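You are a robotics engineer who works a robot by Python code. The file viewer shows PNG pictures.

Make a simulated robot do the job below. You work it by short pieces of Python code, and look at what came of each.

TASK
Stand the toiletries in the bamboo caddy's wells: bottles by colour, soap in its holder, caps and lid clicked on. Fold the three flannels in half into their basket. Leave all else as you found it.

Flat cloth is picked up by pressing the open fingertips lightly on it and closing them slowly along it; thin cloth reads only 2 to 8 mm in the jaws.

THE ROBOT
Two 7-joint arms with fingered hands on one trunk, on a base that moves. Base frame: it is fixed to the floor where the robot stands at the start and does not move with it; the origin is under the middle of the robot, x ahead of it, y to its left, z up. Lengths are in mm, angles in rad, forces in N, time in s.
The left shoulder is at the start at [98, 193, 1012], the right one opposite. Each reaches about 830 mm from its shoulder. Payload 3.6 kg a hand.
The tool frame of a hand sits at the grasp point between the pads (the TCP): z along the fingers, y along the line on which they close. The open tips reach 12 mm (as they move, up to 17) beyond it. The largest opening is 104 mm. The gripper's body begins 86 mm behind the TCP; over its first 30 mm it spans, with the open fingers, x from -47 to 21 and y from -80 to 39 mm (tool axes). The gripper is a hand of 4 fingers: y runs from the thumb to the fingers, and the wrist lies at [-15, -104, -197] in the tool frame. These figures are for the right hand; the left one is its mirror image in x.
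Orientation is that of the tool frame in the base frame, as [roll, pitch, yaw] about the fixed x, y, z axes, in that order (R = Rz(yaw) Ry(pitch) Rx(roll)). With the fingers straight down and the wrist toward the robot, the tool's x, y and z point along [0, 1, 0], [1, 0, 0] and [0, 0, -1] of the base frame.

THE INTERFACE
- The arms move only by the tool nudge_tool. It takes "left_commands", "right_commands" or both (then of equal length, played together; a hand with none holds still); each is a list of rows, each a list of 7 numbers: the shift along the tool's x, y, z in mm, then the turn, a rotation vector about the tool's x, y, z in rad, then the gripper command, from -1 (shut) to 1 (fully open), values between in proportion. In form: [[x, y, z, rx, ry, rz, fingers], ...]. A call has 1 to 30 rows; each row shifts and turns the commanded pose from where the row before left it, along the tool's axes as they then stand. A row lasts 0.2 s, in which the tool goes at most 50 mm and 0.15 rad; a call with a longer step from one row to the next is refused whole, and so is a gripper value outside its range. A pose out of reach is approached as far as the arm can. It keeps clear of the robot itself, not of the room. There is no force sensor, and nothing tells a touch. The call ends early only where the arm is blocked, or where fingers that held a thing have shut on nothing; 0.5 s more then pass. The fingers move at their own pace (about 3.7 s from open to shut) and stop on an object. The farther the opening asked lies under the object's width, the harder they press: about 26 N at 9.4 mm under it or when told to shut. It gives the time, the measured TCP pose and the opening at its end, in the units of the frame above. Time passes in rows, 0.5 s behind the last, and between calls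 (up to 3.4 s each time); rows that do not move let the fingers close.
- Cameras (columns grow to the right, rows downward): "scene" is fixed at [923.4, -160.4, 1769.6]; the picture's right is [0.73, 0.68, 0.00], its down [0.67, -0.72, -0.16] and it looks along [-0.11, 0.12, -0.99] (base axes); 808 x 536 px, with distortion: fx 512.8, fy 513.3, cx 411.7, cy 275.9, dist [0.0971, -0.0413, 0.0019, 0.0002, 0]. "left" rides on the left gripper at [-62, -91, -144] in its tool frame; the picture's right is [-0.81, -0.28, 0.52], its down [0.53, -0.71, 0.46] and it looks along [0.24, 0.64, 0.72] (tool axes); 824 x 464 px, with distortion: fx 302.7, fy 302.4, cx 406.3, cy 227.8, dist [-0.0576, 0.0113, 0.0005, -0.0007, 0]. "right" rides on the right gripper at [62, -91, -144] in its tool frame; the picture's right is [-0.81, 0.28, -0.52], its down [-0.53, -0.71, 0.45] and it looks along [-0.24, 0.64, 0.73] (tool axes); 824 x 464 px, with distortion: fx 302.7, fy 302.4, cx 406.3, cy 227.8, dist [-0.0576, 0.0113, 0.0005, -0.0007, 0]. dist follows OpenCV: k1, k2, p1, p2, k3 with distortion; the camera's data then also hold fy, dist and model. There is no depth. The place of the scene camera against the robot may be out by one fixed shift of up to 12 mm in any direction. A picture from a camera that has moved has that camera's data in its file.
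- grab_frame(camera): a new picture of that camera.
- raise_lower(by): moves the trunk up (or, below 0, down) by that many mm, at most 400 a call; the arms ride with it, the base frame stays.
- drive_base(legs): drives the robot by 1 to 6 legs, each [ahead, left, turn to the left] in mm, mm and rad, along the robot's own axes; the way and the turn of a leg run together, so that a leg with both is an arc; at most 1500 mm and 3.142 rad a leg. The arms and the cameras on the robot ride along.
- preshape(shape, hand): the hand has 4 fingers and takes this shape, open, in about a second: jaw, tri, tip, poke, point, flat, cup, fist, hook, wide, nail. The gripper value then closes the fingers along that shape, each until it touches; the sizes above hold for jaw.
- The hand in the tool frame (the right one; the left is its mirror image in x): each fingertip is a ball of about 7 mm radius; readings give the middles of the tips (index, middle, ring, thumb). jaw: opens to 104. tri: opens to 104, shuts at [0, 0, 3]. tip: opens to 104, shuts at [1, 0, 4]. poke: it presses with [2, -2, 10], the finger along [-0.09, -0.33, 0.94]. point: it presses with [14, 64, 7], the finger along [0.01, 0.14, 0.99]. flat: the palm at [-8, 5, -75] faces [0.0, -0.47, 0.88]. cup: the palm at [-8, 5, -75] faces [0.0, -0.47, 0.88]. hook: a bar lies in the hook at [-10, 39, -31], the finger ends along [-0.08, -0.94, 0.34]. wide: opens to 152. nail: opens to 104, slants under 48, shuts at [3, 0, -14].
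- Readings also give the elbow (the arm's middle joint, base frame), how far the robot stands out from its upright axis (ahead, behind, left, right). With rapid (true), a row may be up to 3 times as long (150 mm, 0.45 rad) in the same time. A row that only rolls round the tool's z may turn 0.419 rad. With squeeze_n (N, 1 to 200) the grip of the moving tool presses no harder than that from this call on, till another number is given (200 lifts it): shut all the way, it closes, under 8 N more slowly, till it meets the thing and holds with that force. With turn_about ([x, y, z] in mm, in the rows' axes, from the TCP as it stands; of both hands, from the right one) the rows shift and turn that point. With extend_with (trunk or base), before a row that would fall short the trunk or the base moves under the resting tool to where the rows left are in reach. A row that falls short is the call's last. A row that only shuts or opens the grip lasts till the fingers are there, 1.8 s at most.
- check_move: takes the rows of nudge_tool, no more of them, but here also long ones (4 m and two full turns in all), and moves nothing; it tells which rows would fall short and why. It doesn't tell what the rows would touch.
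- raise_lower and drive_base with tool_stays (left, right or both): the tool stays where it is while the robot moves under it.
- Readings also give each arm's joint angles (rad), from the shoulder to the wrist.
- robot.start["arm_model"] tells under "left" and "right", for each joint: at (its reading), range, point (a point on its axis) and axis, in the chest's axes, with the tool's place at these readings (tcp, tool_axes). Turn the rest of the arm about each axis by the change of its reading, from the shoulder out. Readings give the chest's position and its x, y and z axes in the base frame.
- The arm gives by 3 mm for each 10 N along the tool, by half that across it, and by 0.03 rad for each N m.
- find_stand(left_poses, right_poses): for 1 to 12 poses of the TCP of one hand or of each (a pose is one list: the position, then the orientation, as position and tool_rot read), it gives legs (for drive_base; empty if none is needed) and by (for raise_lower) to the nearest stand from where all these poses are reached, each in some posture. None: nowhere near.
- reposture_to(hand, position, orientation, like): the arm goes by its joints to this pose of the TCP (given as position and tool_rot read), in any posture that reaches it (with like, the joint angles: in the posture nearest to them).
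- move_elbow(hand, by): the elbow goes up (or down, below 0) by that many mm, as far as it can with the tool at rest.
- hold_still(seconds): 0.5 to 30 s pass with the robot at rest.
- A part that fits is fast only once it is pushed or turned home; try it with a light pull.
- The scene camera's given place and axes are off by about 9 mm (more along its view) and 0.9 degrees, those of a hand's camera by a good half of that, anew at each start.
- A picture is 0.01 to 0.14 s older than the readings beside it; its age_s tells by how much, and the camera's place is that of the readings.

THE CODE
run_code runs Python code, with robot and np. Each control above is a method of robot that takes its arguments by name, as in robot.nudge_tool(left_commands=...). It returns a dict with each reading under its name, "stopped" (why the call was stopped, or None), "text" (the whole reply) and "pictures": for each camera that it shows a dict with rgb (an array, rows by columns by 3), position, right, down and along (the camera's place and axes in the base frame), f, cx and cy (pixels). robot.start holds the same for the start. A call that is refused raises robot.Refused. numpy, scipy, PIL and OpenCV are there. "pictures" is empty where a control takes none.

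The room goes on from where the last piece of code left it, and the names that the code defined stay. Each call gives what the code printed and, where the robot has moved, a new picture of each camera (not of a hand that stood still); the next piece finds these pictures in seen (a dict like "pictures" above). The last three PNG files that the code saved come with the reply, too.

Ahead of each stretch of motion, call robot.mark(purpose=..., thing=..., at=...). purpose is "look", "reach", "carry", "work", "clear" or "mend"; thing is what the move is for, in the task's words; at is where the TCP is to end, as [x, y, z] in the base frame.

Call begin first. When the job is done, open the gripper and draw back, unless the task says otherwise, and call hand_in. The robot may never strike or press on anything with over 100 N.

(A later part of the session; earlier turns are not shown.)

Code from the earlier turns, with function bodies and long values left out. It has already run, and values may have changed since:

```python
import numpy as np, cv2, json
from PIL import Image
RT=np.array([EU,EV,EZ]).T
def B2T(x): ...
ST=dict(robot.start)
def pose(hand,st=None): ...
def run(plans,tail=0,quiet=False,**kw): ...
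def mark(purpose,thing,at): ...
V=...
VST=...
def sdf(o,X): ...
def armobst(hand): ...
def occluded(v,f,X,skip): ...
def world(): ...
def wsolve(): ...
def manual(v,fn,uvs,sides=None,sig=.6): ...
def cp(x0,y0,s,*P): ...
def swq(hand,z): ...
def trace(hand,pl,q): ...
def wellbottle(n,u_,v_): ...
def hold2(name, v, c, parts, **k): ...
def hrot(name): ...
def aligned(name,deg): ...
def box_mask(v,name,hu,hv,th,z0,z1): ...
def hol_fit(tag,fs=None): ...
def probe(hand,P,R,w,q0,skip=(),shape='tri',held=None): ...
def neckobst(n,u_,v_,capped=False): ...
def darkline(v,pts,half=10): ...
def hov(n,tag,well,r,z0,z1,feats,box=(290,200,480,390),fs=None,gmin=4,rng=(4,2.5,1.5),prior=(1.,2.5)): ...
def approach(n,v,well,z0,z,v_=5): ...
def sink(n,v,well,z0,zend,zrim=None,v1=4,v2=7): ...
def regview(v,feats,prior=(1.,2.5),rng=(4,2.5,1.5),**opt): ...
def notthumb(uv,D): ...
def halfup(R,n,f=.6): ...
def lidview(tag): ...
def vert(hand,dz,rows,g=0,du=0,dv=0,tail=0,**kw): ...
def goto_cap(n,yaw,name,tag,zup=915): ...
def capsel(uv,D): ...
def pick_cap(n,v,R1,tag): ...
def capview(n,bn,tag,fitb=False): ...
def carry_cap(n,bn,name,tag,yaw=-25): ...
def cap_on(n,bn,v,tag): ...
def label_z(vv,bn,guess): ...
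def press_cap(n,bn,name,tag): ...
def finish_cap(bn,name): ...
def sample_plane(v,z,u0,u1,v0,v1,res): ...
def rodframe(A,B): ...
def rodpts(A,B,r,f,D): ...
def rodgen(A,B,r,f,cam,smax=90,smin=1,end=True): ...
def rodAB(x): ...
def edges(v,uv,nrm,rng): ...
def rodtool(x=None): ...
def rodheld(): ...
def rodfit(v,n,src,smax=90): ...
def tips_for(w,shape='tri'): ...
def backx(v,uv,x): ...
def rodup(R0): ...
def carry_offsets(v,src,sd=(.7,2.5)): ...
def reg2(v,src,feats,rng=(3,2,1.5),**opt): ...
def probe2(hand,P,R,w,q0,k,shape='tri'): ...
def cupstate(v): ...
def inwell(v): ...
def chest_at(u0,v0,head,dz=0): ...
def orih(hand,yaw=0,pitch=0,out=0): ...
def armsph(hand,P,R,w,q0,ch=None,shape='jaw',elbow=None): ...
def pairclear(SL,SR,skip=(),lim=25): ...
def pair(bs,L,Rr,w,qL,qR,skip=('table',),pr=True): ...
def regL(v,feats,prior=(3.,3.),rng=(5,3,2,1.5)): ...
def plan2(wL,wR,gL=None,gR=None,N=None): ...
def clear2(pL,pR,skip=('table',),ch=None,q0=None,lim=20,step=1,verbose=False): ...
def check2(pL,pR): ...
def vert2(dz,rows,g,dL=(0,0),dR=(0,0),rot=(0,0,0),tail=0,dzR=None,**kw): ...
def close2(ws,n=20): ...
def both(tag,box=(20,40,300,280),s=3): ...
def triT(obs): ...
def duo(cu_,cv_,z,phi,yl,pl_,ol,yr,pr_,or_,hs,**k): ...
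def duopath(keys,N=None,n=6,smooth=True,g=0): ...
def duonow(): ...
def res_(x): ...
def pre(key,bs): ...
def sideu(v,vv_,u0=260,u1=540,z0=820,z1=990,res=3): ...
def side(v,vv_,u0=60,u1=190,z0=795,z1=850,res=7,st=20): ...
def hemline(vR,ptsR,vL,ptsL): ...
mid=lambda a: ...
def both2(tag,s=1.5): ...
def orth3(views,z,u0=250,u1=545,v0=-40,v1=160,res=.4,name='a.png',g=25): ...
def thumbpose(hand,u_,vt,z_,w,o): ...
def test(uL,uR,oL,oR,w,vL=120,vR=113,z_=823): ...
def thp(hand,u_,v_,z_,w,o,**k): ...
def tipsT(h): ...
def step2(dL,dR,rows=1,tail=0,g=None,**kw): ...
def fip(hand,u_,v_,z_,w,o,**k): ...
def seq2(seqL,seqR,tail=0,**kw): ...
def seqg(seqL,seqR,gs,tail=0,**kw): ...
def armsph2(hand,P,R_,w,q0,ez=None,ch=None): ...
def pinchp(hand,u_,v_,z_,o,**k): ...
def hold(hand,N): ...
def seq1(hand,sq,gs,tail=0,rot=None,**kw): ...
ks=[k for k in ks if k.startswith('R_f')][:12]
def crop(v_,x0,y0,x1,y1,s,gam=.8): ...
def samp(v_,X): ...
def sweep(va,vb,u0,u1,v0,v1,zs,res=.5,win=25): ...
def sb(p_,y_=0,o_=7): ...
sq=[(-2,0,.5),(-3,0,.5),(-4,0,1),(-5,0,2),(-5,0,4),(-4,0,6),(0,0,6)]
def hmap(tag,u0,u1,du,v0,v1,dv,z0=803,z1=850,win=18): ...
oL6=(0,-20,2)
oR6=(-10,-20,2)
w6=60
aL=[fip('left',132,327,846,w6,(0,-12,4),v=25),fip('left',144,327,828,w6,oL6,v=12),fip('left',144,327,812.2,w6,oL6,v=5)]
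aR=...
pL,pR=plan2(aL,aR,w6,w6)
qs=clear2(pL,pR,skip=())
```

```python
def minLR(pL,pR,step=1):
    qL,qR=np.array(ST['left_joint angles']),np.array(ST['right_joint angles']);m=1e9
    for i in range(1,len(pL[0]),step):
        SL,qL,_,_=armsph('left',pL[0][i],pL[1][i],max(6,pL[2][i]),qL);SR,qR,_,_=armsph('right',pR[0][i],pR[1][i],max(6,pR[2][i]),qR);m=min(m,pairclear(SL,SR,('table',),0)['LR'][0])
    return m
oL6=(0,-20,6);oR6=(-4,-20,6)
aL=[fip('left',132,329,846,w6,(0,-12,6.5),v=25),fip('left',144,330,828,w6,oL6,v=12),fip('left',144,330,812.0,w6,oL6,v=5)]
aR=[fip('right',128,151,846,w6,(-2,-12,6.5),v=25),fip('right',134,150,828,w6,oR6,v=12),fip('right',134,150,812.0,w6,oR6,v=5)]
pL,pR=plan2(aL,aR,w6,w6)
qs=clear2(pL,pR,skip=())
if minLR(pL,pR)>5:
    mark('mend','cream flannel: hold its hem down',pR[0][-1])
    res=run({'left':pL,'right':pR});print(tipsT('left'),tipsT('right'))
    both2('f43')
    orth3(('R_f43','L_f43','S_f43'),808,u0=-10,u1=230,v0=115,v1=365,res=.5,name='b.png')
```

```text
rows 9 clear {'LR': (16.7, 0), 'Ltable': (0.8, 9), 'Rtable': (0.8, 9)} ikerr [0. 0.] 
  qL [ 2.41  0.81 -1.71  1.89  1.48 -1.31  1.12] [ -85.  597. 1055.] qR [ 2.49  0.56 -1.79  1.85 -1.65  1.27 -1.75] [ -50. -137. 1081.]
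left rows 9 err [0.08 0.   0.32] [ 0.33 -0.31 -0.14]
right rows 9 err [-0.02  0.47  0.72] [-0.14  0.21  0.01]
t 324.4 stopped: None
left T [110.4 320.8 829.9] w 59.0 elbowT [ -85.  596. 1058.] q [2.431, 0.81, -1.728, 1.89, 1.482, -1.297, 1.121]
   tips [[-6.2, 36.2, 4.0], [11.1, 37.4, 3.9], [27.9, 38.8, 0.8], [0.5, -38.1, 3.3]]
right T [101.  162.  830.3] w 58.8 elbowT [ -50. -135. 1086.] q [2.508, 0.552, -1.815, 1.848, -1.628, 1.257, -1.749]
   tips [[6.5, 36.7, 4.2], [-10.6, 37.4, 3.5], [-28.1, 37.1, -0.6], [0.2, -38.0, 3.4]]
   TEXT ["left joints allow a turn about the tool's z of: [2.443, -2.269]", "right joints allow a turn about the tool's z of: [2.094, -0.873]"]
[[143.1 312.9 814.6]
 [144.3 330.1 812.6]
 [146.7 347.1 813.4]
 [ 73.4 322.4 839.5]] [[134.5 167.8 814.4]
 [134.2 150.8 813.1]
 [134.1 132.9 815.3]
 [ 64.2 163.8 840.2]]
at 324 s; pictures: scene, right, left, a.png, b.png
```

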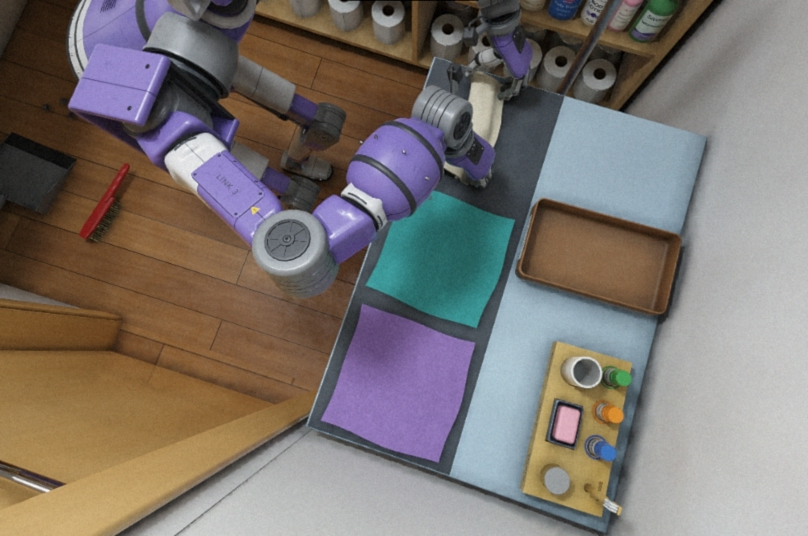

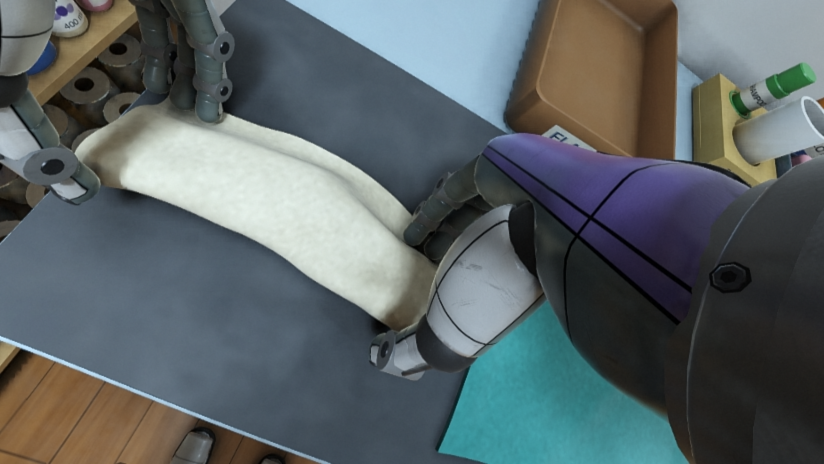

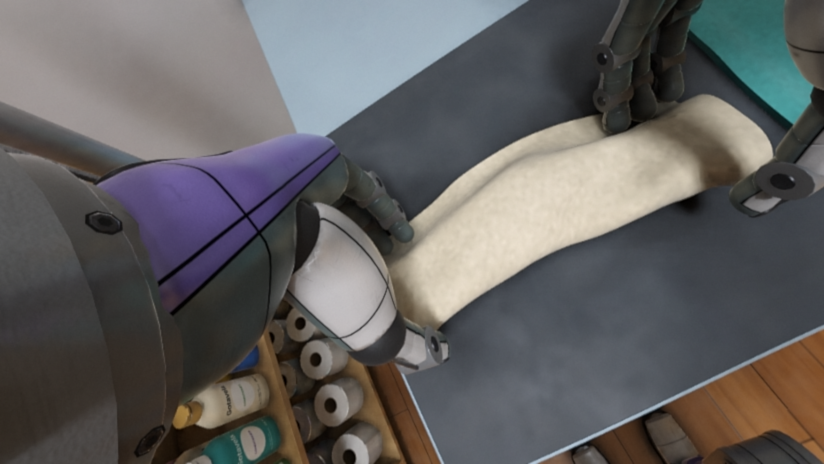

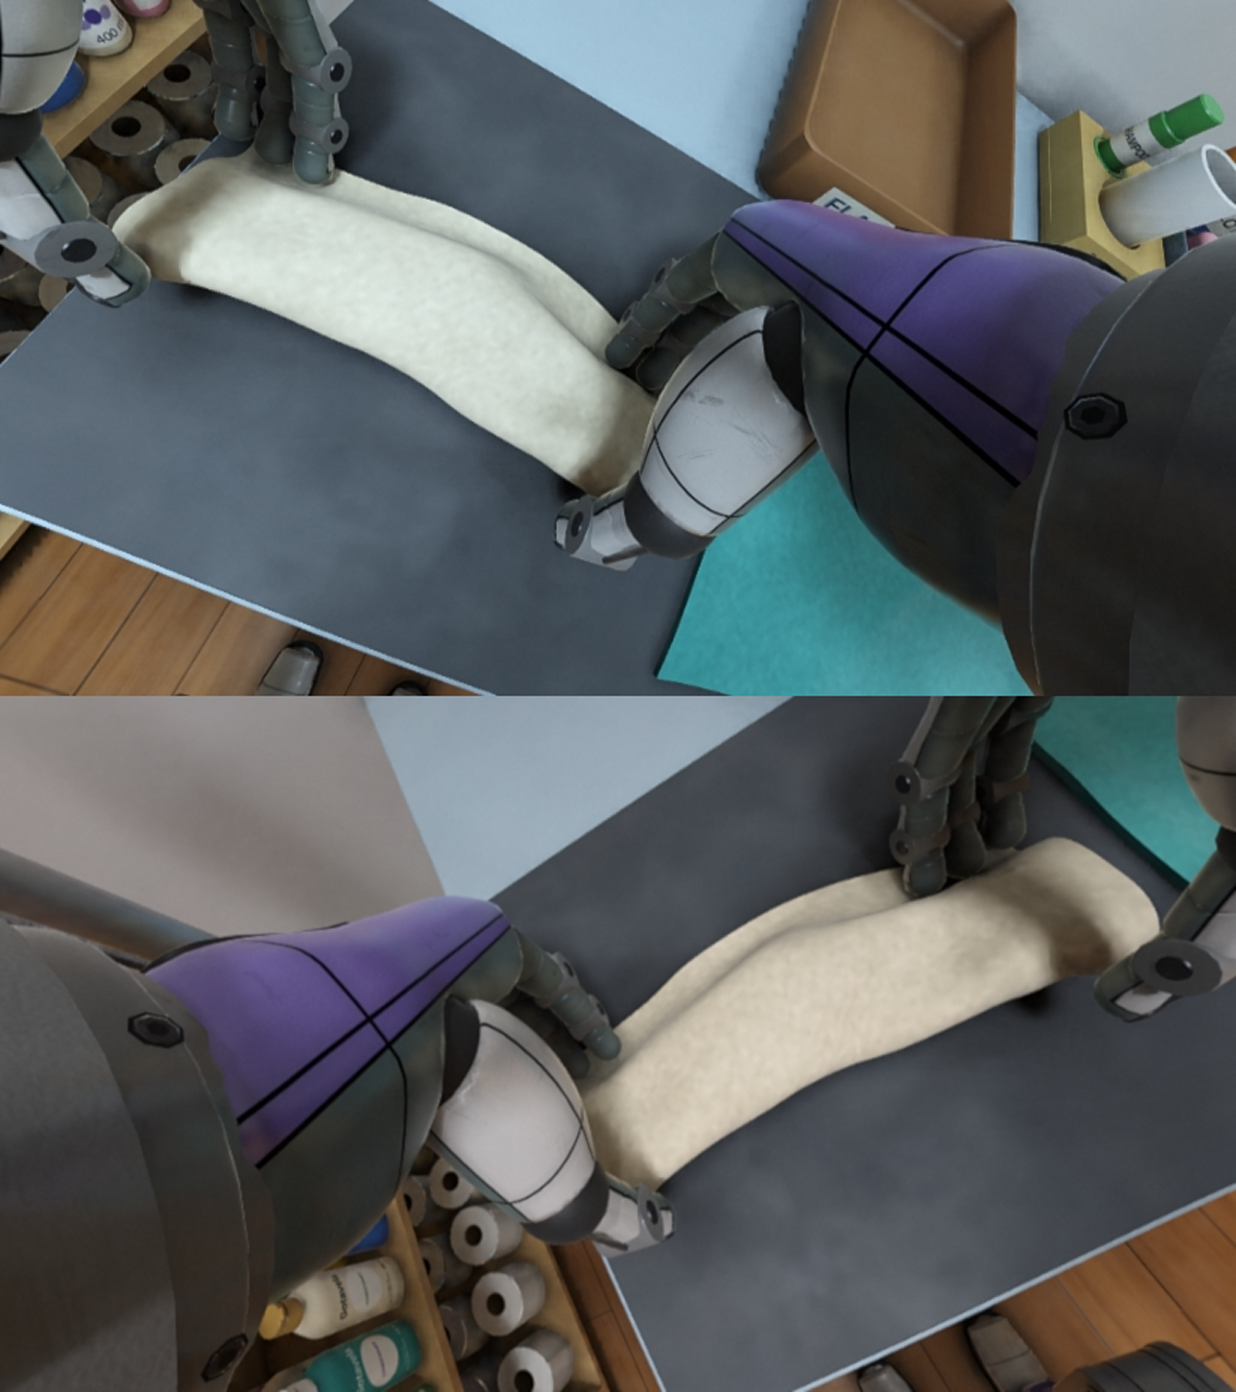

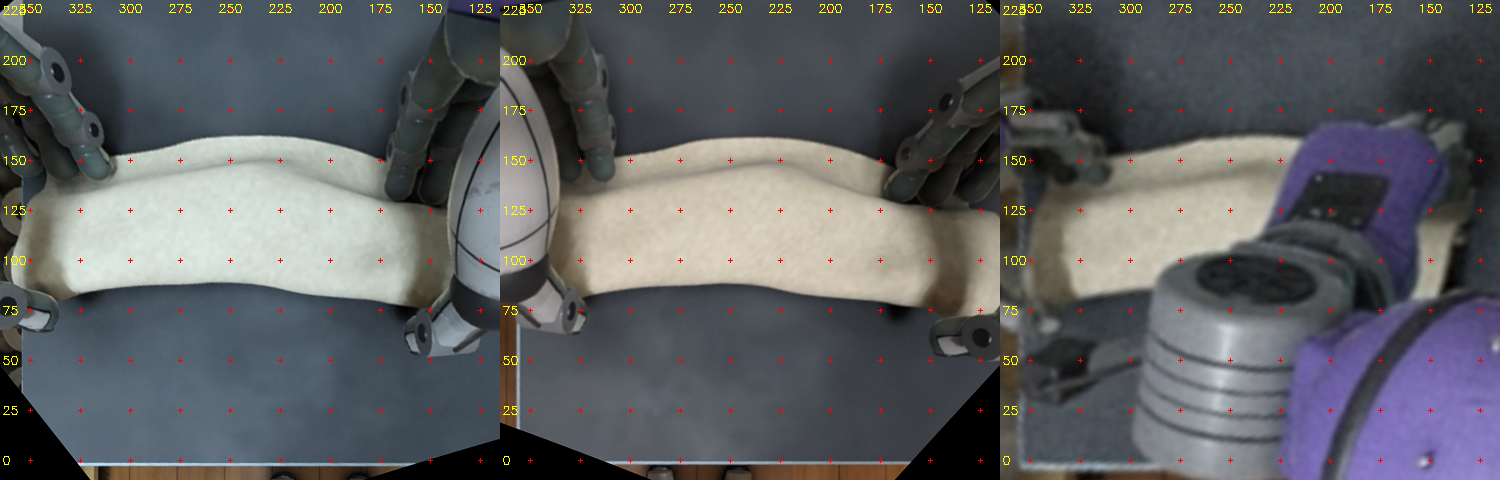

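```python
mark('mend','cream flannel: let its doubled part fall open over the edge',pose('right')[0]+RT@np.array([-125,0,0.]))
sq=[(0,0,-1.4)]+[(-4,0,0),(-8,0,0)]+[(-10,0,0)]*4+[(-8,0,0)]
seq2(sq,sq);print(tipsT('left'),tipsT('right'))
both2('f44')
orth3(('R_f44','L_f44','S_f44'),808,u0=-40,u1=160,v0=115,v1=365,res=.5,name='b.png')
```

```text
left asked [-60.    0.   -1.4] went [-59.2   0.2  -0.9] thumb [13.5, 323.1, 839.9] w 60.9 None
right asked [-60.    0.   -1.4] went [-59.   -0.3  -0.5] thumb [5.2, 163.4, 839.5] w 59.7 None
[[ 83.8 313.2 813.6]
 [ 83.8 330.  812.9]
 [ 87.4 347.3 812.3]
 [ 13.5 323.1 839.9]] [[ 75.6 167.5 814.1]
 [ 75.3 150.4 812.8]
 [ 76.2 132.9 814.4]
 [  5.2 163.4 839.5]]
at 326 s; pictures: scene, right, left, a.png, b.png
```

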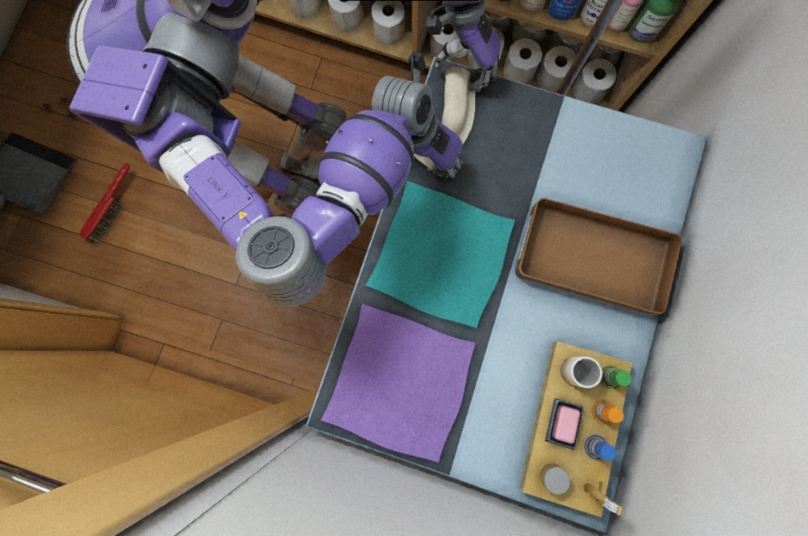

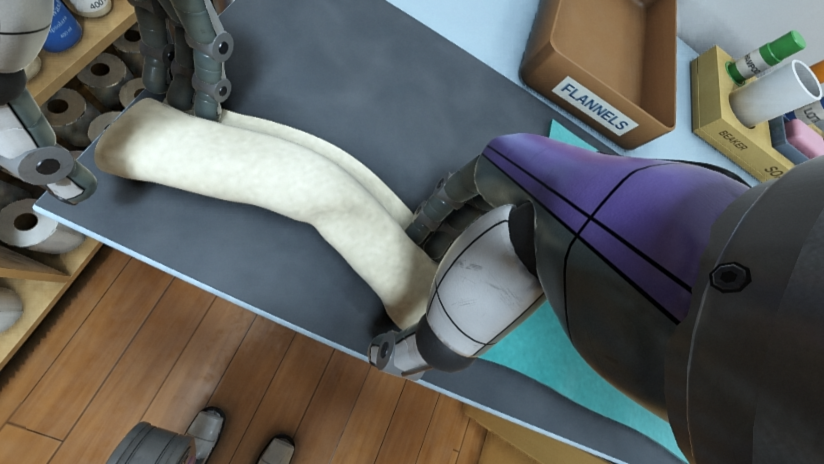

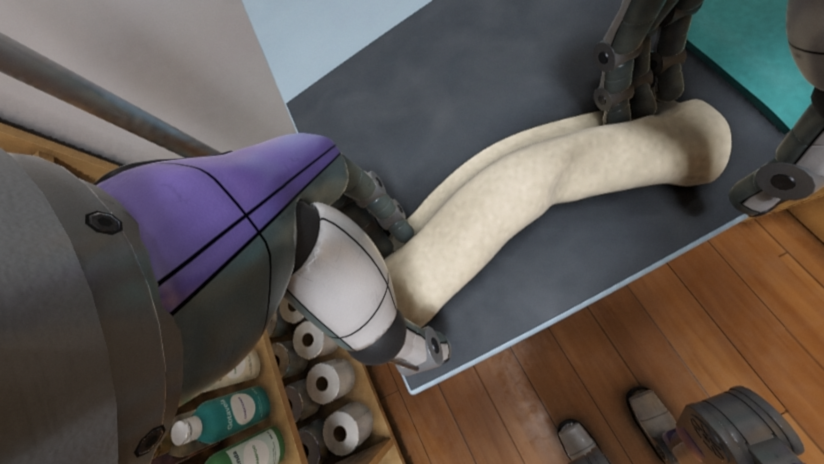

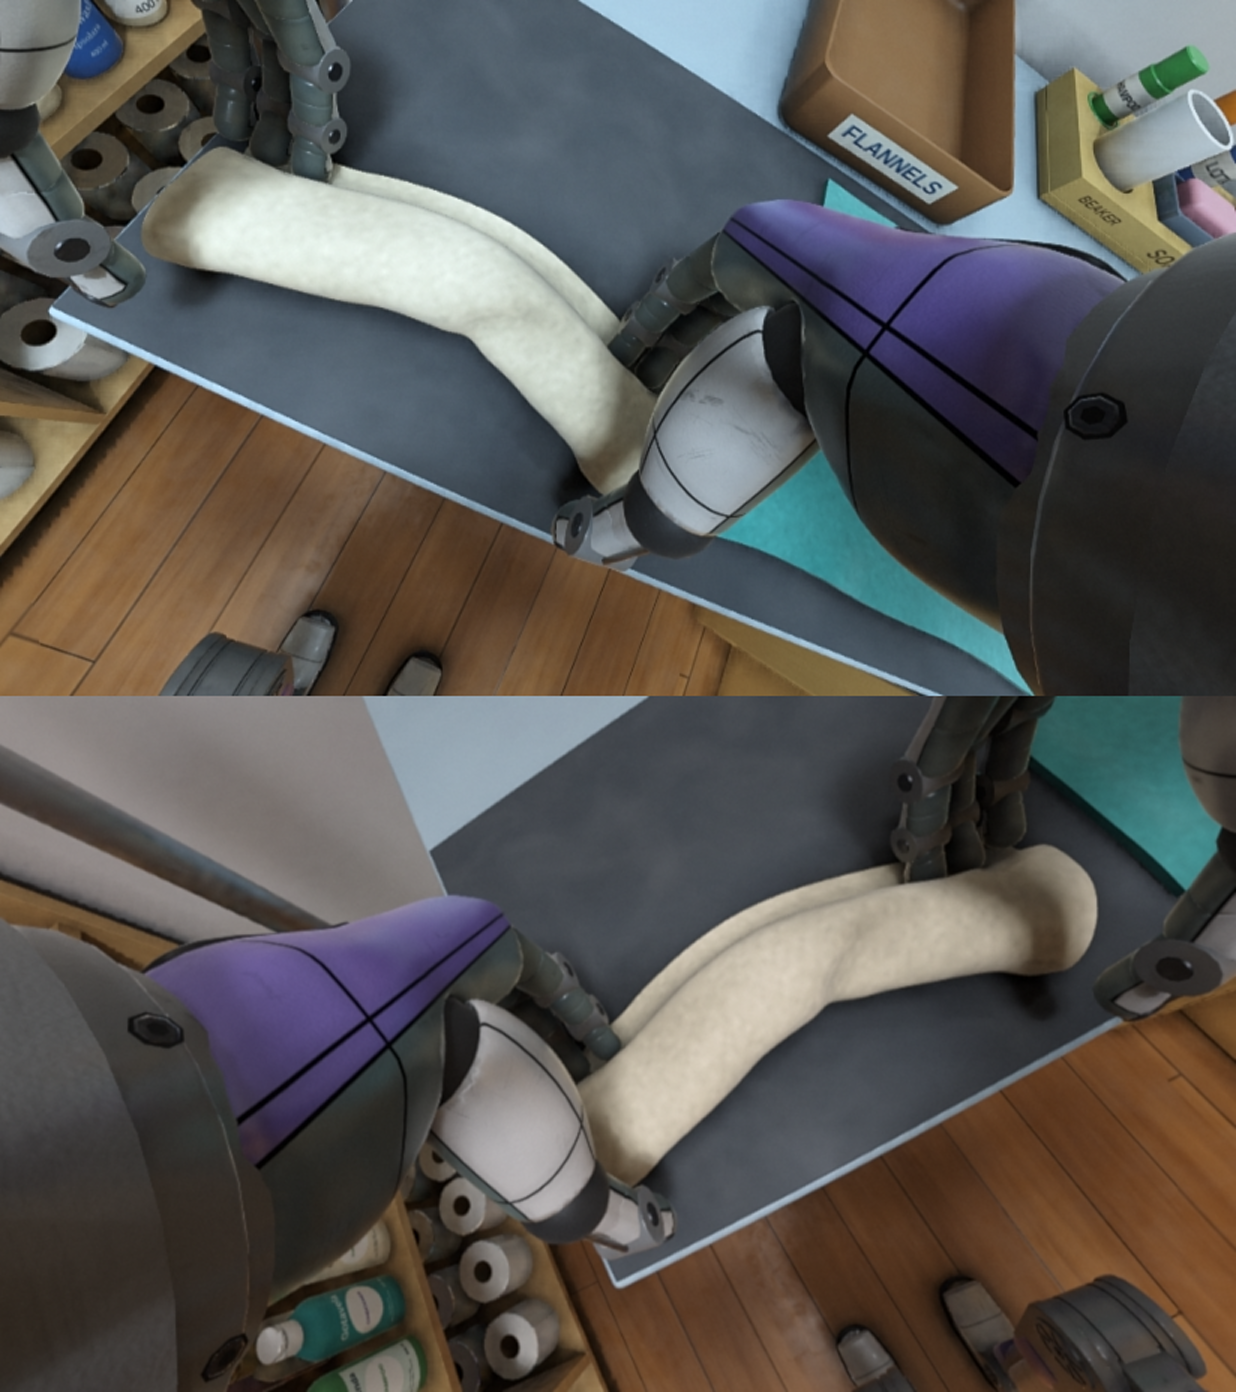

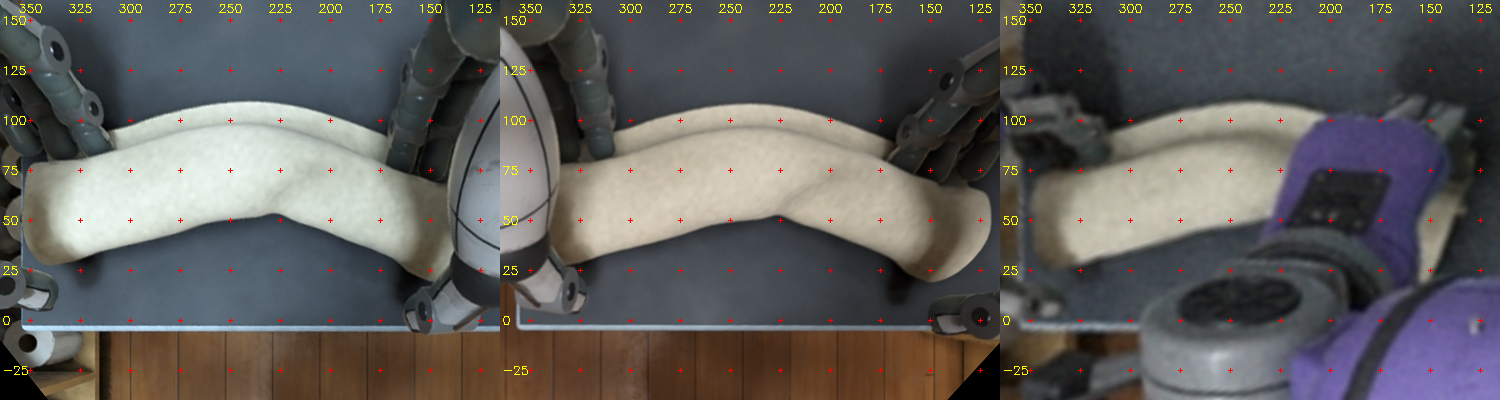

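```python
fr=np.array([5,9,11,11,11,10,8,5,3.]);fr/=fr.sum()
seq2([(-73*x,0,-.03) for x in fr],[(-66*x,0,-.03) for x in fr],tail=2);print(tipsT('left'),tipsT('right'))
both2('f45')
```

```text
left asked [-73.     0.    -0.27] went [-73.2  -0.4   0.1] thumb [-59.7, 322.7, 840.0] w 60.9 None
right asked [-66.     0.    -0.27] went [-66.6  -0.2  -0.2] thumb [-61.4, 163.2, 839.4] w 59.7 None
[[ 10.6 312.8 813.7]
 [ 10.6 329.6 813. ]
 [ 14.2 346.9 812.4]
 [-59.7 322.7 840. ]] [[  9.  167.3 813.8]
 [  8.7 150.2 812.5]
 [  9.6 132.7 814.1]
 [-61.4 163.2 839.4]]
at 329 s; pictures: scene, right, left, a.png
```

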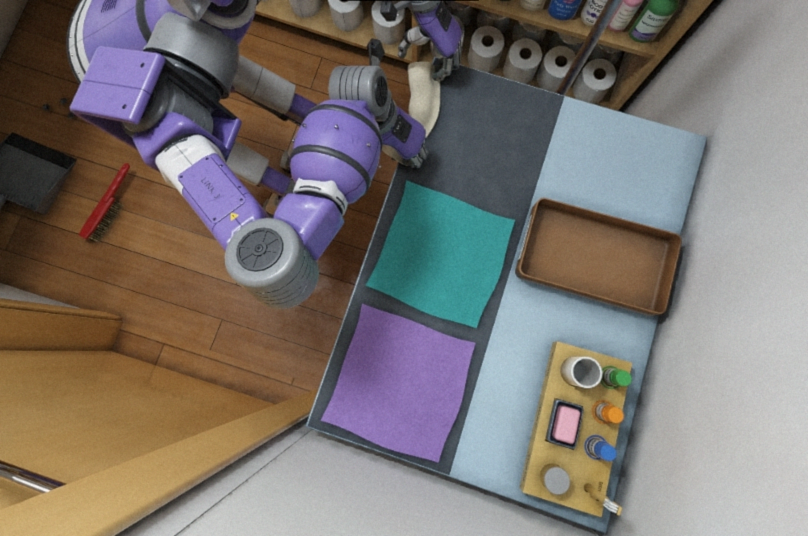

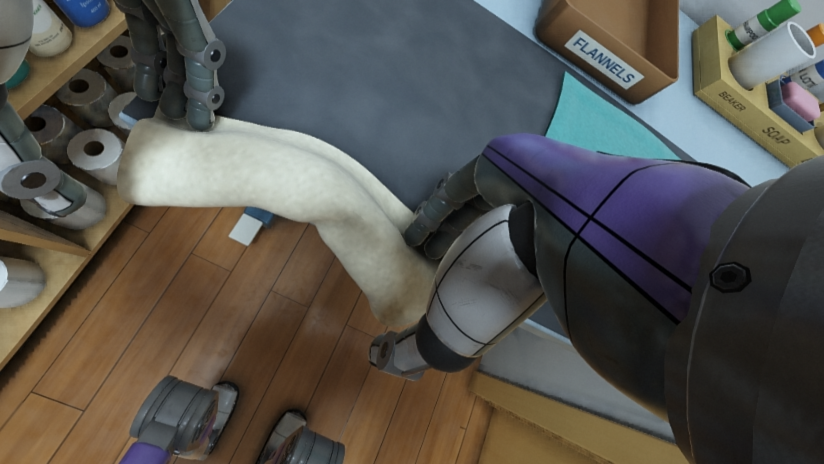

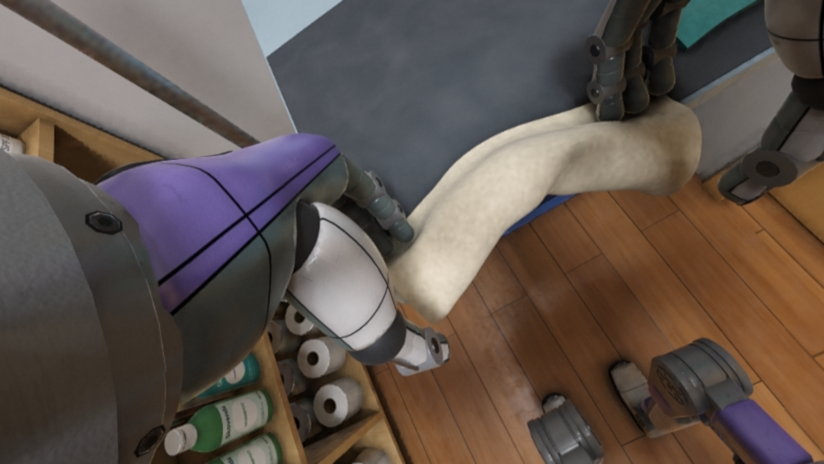

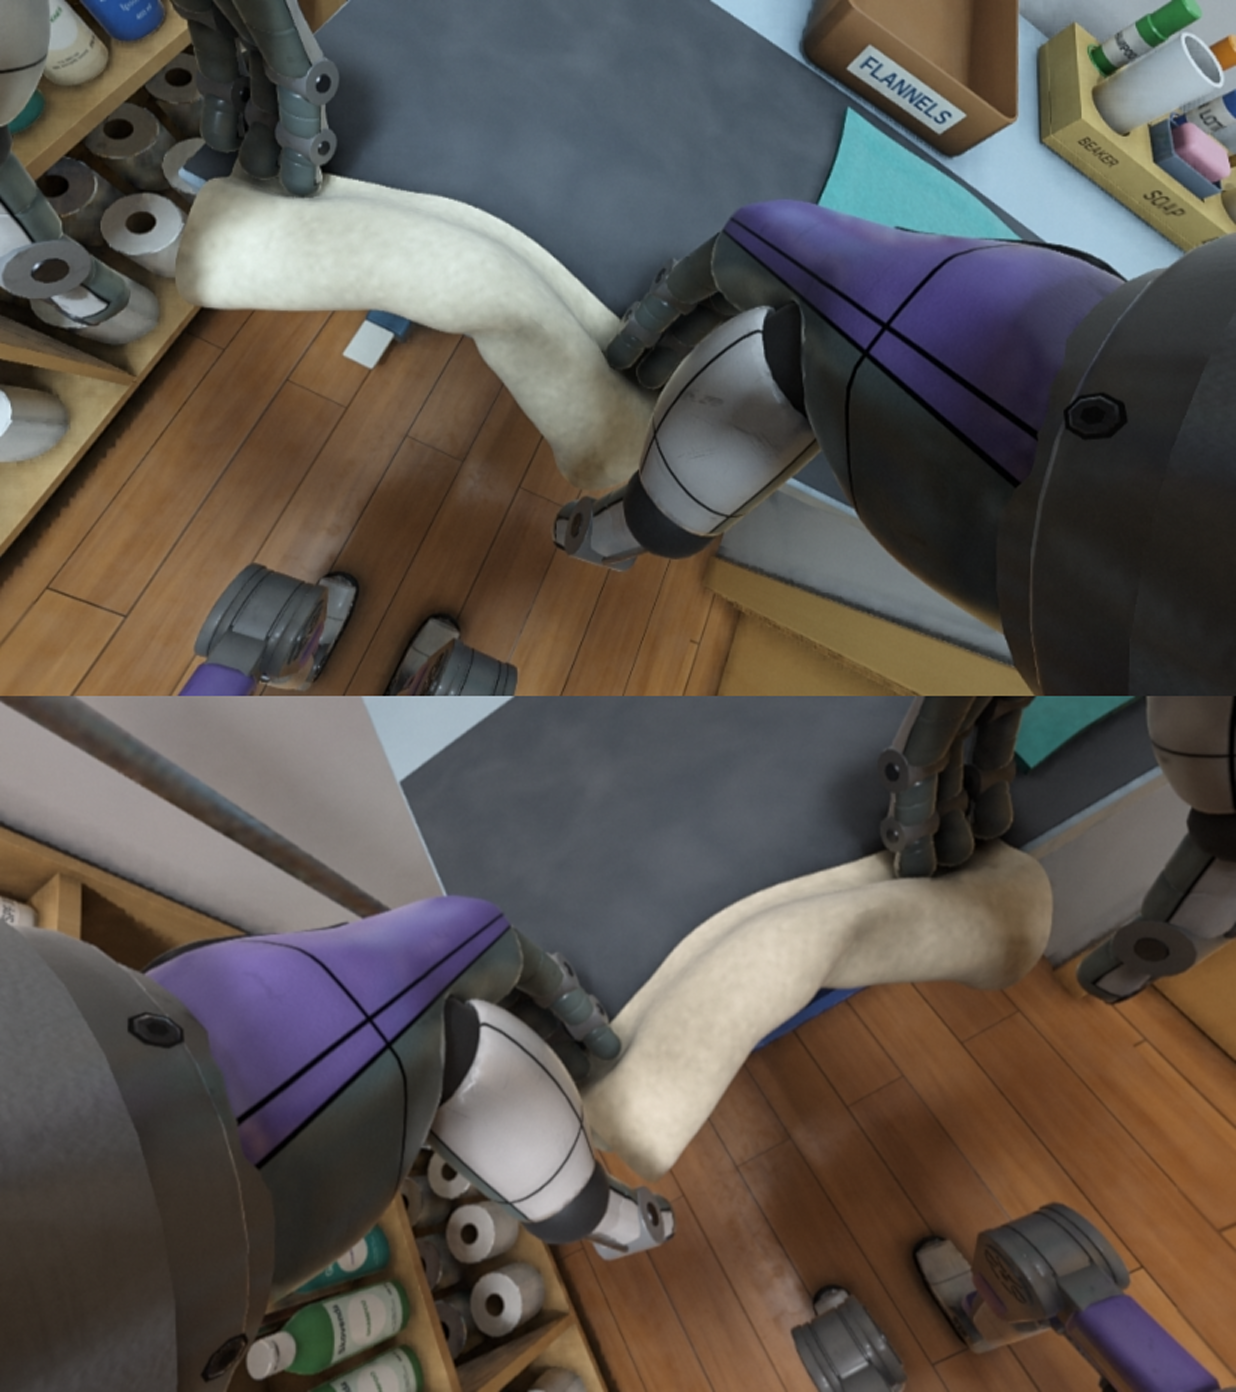

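```python
import inspect
print(tipsT('left'));print(tipsT('right'))
both2('g0')
```

```text
[[ 10.6 312.8 813.7]
 [ 10.6 329.6 813. ]
 [ 14.2 346.9 812.4]
 [-59.7 322.7 840. ]]
[[  9.  167.3 813.8]
 [  8.7 150.2 812.5]
 [  9.6 132.7 814.1]
 [-61.4 163.2 839.4]]
at 329 s; pictures: a.png
```

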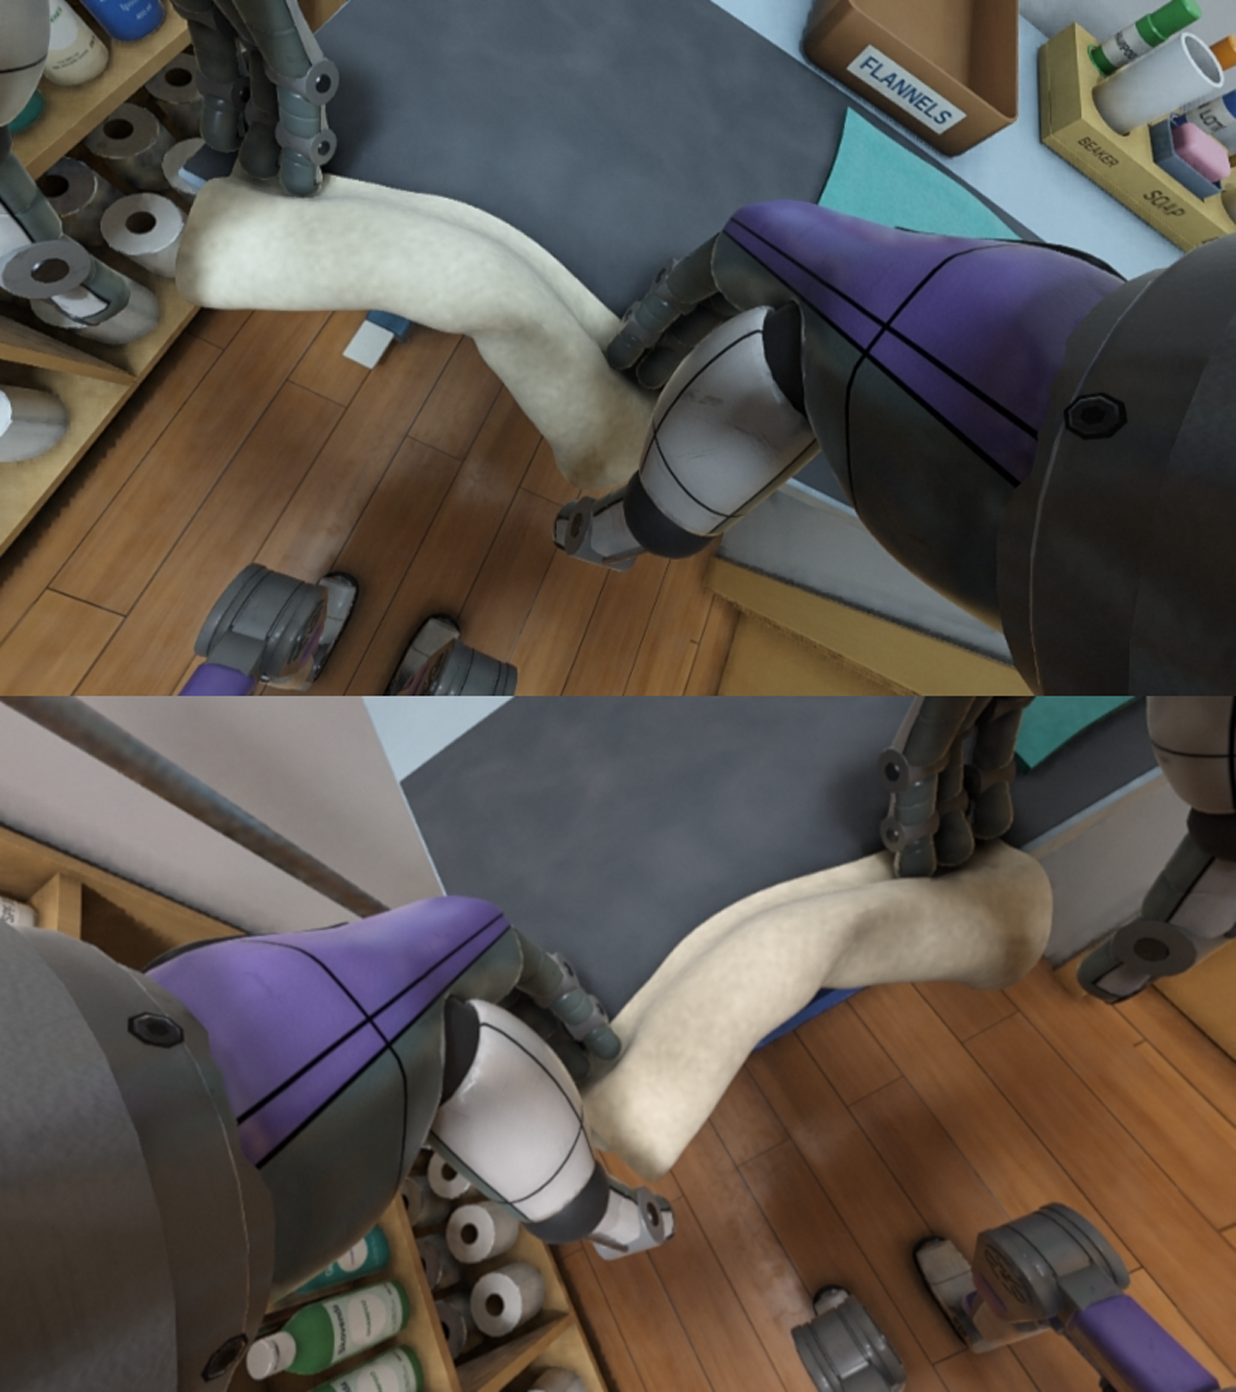

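```python
hmap('g0',-70,40,10,120,360,20,z0=740,z1=850,win=18)
orth3(['L_g0','R_g0'],812,-100,80,100,380,.35)
for k in ('L_g0','R_g0'):
    print(k,B2T(np.array(V[k][1]['position'])).round(0))
crop('S_g0',200,200,500,480,4,1.0)
```

```text
      360   340   320   300   280   260   240   220   200   180   160   140   120
 40 -60/4 -39/2  42/3  10/6  10/6  16/8   6/7  -1/8   0/9  -5/7  35/1 -45/4  27/4
 30 -34/5  21/6  44/3  12/7  15/9  20/9  20/7   7/8   5/8  -2/9   1/1   5/4   6/5
 20 -60/3  -4/5  34/4  15/8  19/8  28/8  36/7  15/4   9/7  10/7  21/5 -15/2  40/3
 10 -34/3  46/3  12/4 -32/4  28/7  34/8  36/6  -4/3  14/5  17/5  21/3  49/4  43/4
  0  16/3 -14/3  15/5  27/7  30/7  34/6  37/7  38/6  32/6  20/6   4/6  -4/6 -12/5
-10 -48/4  33/4  23/8  25/8  31/7  34/7  33/7  26/5  32/7  27/6 -48/4  11/3 -49/6
-20  41/3  33/2  22/8  24/8  28/7  20/8  28/7   8/5  21/6  22/5  19/7  42/2 -52/5
-30 -15/4  30/5  20/8  20/7  12/8 -14/7 -37/5 -44/5  11/8  17/7  12/5   2/3  39/4
-40  35/2 -15/2  12/5   7/7  16/5  30/4 -37/7  26/5  11/5 -35/7   8/5  48/4  17/5
-50 -60/4 -25/3 -36/5 -14/5 -59/4 -37/6 -36/6 -26/4  30/5 -35/7 -60/4 -15/3  -9/2
-60 -60/3  -7/3 -36/7 -39/5 -53/6 -37/5 -36/5 -36/5 -37/5 -35/7 -39/7 -10/3  39/5
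-70  21/2  -9/3 -36/7  13/3 -56/2 -37/5 -13/3  27/6 -38/7  28/6 -37/4   2/4 -53/3
L_g0 [ -59.  275. 1000.]
R_g0 [ -57.  209. 1000.]
at 329 s; pictures: a.png
```

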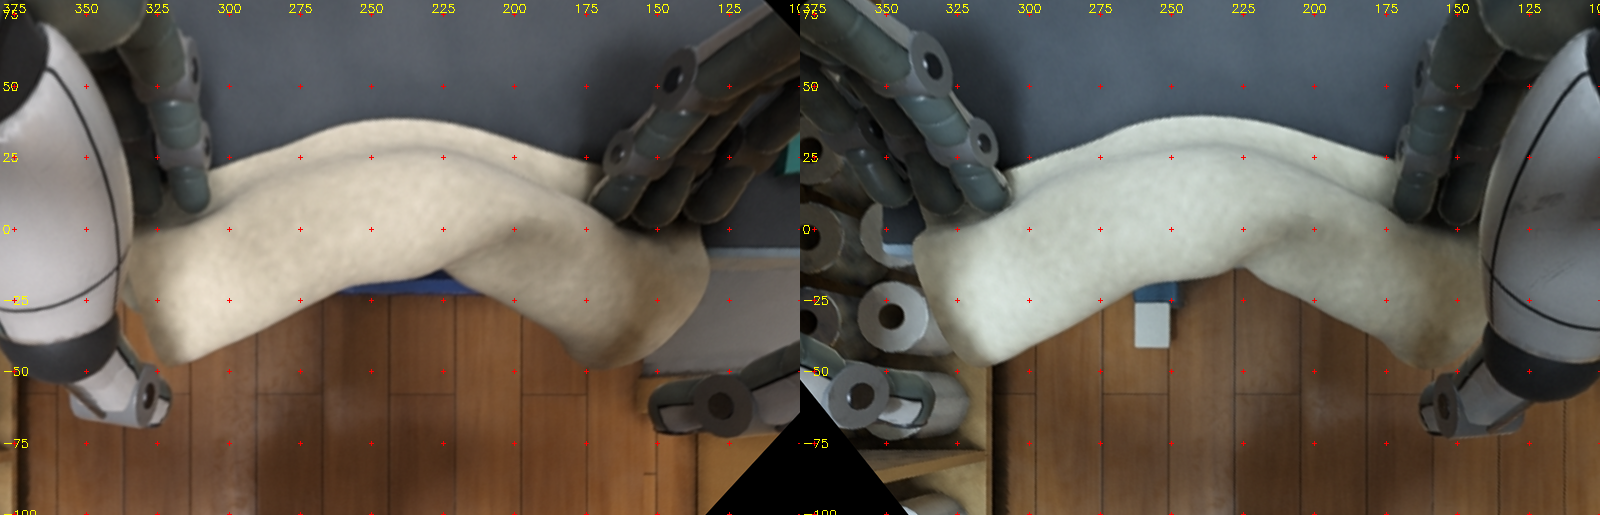

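```python
ks=[k for k in V if k[2]=='f'];print(ks)
for k in ks:
    if k[0]=='R':
        st=VST[k]; 
        print(k, round(st['time'],1) if 'time' in st else '', B2T(np.array(st['right_position'])).round(0) if 'right_position' in st else list(st.keys())[:8], st.get('right_grip_width'))
```

```text
Traceback (most recent call last):
  File "code238", line 1, in <module>
    ks=[k for k in V if k[2]=='f'];print(ks)
                        ~^^^
IndexError: string index out of range
at 329 s; pictures: none, as the robot has not moved
```

```python
ks=[k for k in V if len(k)>3 and k[2]=='f'];print(ks)
print(list(ST.keys()))
for k in ks:
    if k[0]=='R':
        st=VST[k]; 
        print(k, [ (kk, np.round(st[kk],1)) for kk in st if 'time' in kk], B2T(np.array(st['right_position'])).round(0) if 'right_position' in st else '', st.get('right_grip_width'))
```

```text
['L_f0', 'L_f1', 'R_f1', 'S_f1', 'L_f2', 'R_f2', 'S_f2', 'L_f3', 'R_f3', 'L_f4', 'R_f4', 'S_f4', 'L_f5', 'R_f5', 'S_f5', 'L_f6', 'R_f6', 'S_f6', 'L_f7', 'R_f7', 'S_f7', 'L_f8', 'R_f8', 'S_f8', 'L_f9', 'R_f9', 'S_f9', 'L_f10', 'R_f10', 'S_f10', 'L_f11', 'R_f11', 'S_f11', 'L_f12', 'R_f12', 'S_f12', 'L_f13', 'R_f13', 'S_f13', 'L_f14', 'R_f14', 'S_f14', 'L_f15', 'R_f15', 'S_f15', 'L_f16', 'R_f16', 'S_f16', 'L_f17', 'R_f17', 'S_f17', 'L_f18', 'R_f18', 'S_f18', 'L_f19', 'R_f19', 'S_f19', 'L_f20', 'R_f20', 'S_f20', 'L_f21', 'R_f21', 'S_f21', 'L_f22', 'R_f22', 'S_f22', 'L_f23', 'R_f23', 'S_f23', 'L_f24', 'R_f24', 'S_f24', 'L_f25', 'R_f25', 'S_f25', 'L_f26', 'R_f26', 'S_f26', 'L_f27', 'R_f27', 'S_f27', 'L_f28', 'R_f28', 'S_f28', 'L_f29', 'R_f29', 'S_f29', 'L_f30', 'R_f30', 'S_f30', 'L_f31', 'R_f31', 'S_f31', 'L_f32', 'R_f32', 'S_f32', 'L_f33', 'R_f33', 'S_f33', 'L_f34', 'R_f34', 'S_f34', 'L_f35', 'R_f35', 'S_f35', 'L_f36',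 'R_f36', 'S_f36', 'L_f37', 'R_f37', 'S_f37', 'L_f38', 'R_f38', 'S_f38', 'L_f39', 'R_f39', 'S_f39', 'L_f40', 'R_f40', 'S_f40', 'L_f41', 'R_f41', 'S_f41', 'L_f42', 'R_f42', 'S_f42', 'L_f43', 'R_f43', 'S_f43', 'L_f44', 'R_f44', 'S_f44', 'L_f45', 'R_f45', 'S_f45']
['stopped', 'text', 'time', 'left_position', 'left_tool_rot', 'left_grip_width', 'left_shape', 'left_fingertips', 'left_joint angles', 'left_elbow', 'right_position', 'right_tool_rot', 'right_grip_width', 'right_shape', 'right_fingertips', 'right_joint angles', 'right_elbow', 'trunk travel left (down, up)', 'robot x, y, heading', 'stands out', 'chest position', 'chest axes', 'pictures', 'arm_model', "left joints allow a turn about the tool's z of", "right joints allow a turn about the tool's z of", 'stopped in row 5 (right hand)', 'stopped in row 6 (right hand)']
R_f1 [('time', np.float64(214.9))] [ 251. -152.  918.] 102.2
R_f2 [('time', np.float64(218.6))] [128. 156. 836.] 46.2
R_f3 [('time', np.float64(221.3))] [127. 157. 817.] 46.4
R_f4 [('time', np.float64(223.4))] [127. 157. 817.] 16.3
R_f5 [('time', np.float64(225.6))] [127. 157. 817.] 7.3
R_f6 [('time', np.float64(227.2))] [127. 157. 848.] 0.0
R_f7 [('time', np.float64(236.3))] [131. 157. 816.] 22.8
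R_f8 [('time', np.float64(238.7))] [131. 157. 816.] 12.8
R_f9 [('time', np.float64(241.4))] [129. 158. 851.] 10.2
R_f10 [('time', np.float64(243.4))] [129. 158. 931.] 10.2
R_f11 [('time', np.float64(249.4))] [322. -30. 928.] 7.1
R_f12 [('time', np.float64(254.1))] [326.  26. 868.] 6.8
R_f13 [('time', np.float64(257.1))] [326. -10. 868.] 6.8
R_f14 [('time', np.float64(257.1))] [326. -10. 868.] 6.8
R_f15 [('time', np.float64(259.8))] [324.  67. 831.] 6.8
R_f16 [('time', np.float64(260.9))] [324.  70. 832.] 32.5
R_f17 [('time', np.float64(263.2))] [322.  82. 893.] 32.3
R_f18 [('time', np.float64(265.0))] [325.  40. 829.] 20.2
R_f19 [('time', np.float64(266.6))] [325.  41. 823.] 18.9
R_f20 [('time', np.float64(267.9))] [324.  50. 823.] 19.0
R_f21 [('time', np.float64(271.0))] [327. -27. 825.] 75.5
R_f22 [('time', np.float64(273.6))] [327. -13. 819.] 72.4
R_f23 [('time', np.float64(275.0))] [327.   6. 819.] 73.6
R_f24 [('time', np.float64(276.9))] [327.  19. 825.] 96.6
R_f25 [('time', np.float64(277.9))] [327.  24. 821.] 96.6
R_f26 [('time', np.float64(280.5))] [327.  24. 820.] 97.9
R_f27 [('time', np.float64(282.2))] [327.  24. 820.] 97.9
R_f28 [('time', np.float64(284.1))] [327.  24. 821.] 97.9
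R_f29 [('time', np.float64(286.4))] [327.  24. 820.] 97.9
R_f30 [('time', np.float64(288.9))] [325.  70. 849.] 55.8
R_f31 [('time', np.float64(291.0))] [328.  80. 822.] 49.8
R_f32 [('time', np.float64(293.8))] [326.  90. 826.] 10.9
R_f33 [('time', np.float64(296.7))] [326.  77. 900.] 7.0
R_f34 [('time', np.float64(300.0))] [101. 146. 928.] 6.8
R_f35 [('time', np.float64(304.7))] [ 66. 171. 824.] 3.1
R_f36 [('time', np.float64(307.3))] [ 89. 170. 843.] 60.0
R_f37 [('time', np.float64(309.6))] [ 69. 167. 825.] 58.8
R_f38 [('time', np.float64(312.5))] [ 69. 167. 824.] 29.1
R_f39 [('time', np.float64(314.4))] [ 69. 167. 836.] 9.5
R_f40 [('time', np.float64(316.3))] [ 69. 167. 896.] 6.3
R_f41 [('time', np.float64(320.3))] [108. 163. 828.] 5.3
R_f42 [('time', np.float64(322.2))] [ 84. 163. 847.] 35.9
R_f43 [('time', np.float64(324.4))] [101. 162. 830.] 58.8
R_f44 [('time', np.float64(326.4))] [ 42. 162. 830.] 59.7
R_f45 [('time', np.float64(328.7))] [-25. 161. 830.] 59.7
at 329 s; pictures: none, as the robot has not moved
```

```python
def montage(tags,name,s=.95):
    rows=[]
    for t in tags:
        im=np.concatenate([V['R_'+t][1]['rgb'],V['L_'+t][1]['rgb']],1).copy()
        cv2.putText(im,t,(10,30),cv2.FONT_HERSHEY_SIMPLEX,1,(255,255,0),2);rows.append(im)
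    Image.fromarray(cv2.resize(np.concatenate(rows,0),None,fx=s,fy=s,interpolation=cv2.INTER_AREA)).save(name)
montage(['f33','f34','f35'],'a.png');montage(['f36','f38','f40'],'b.png');montage(['f41','f42','f44'],'c.png')
```

```text
at 329 s; pictures: a.png, b.png, c.png
```

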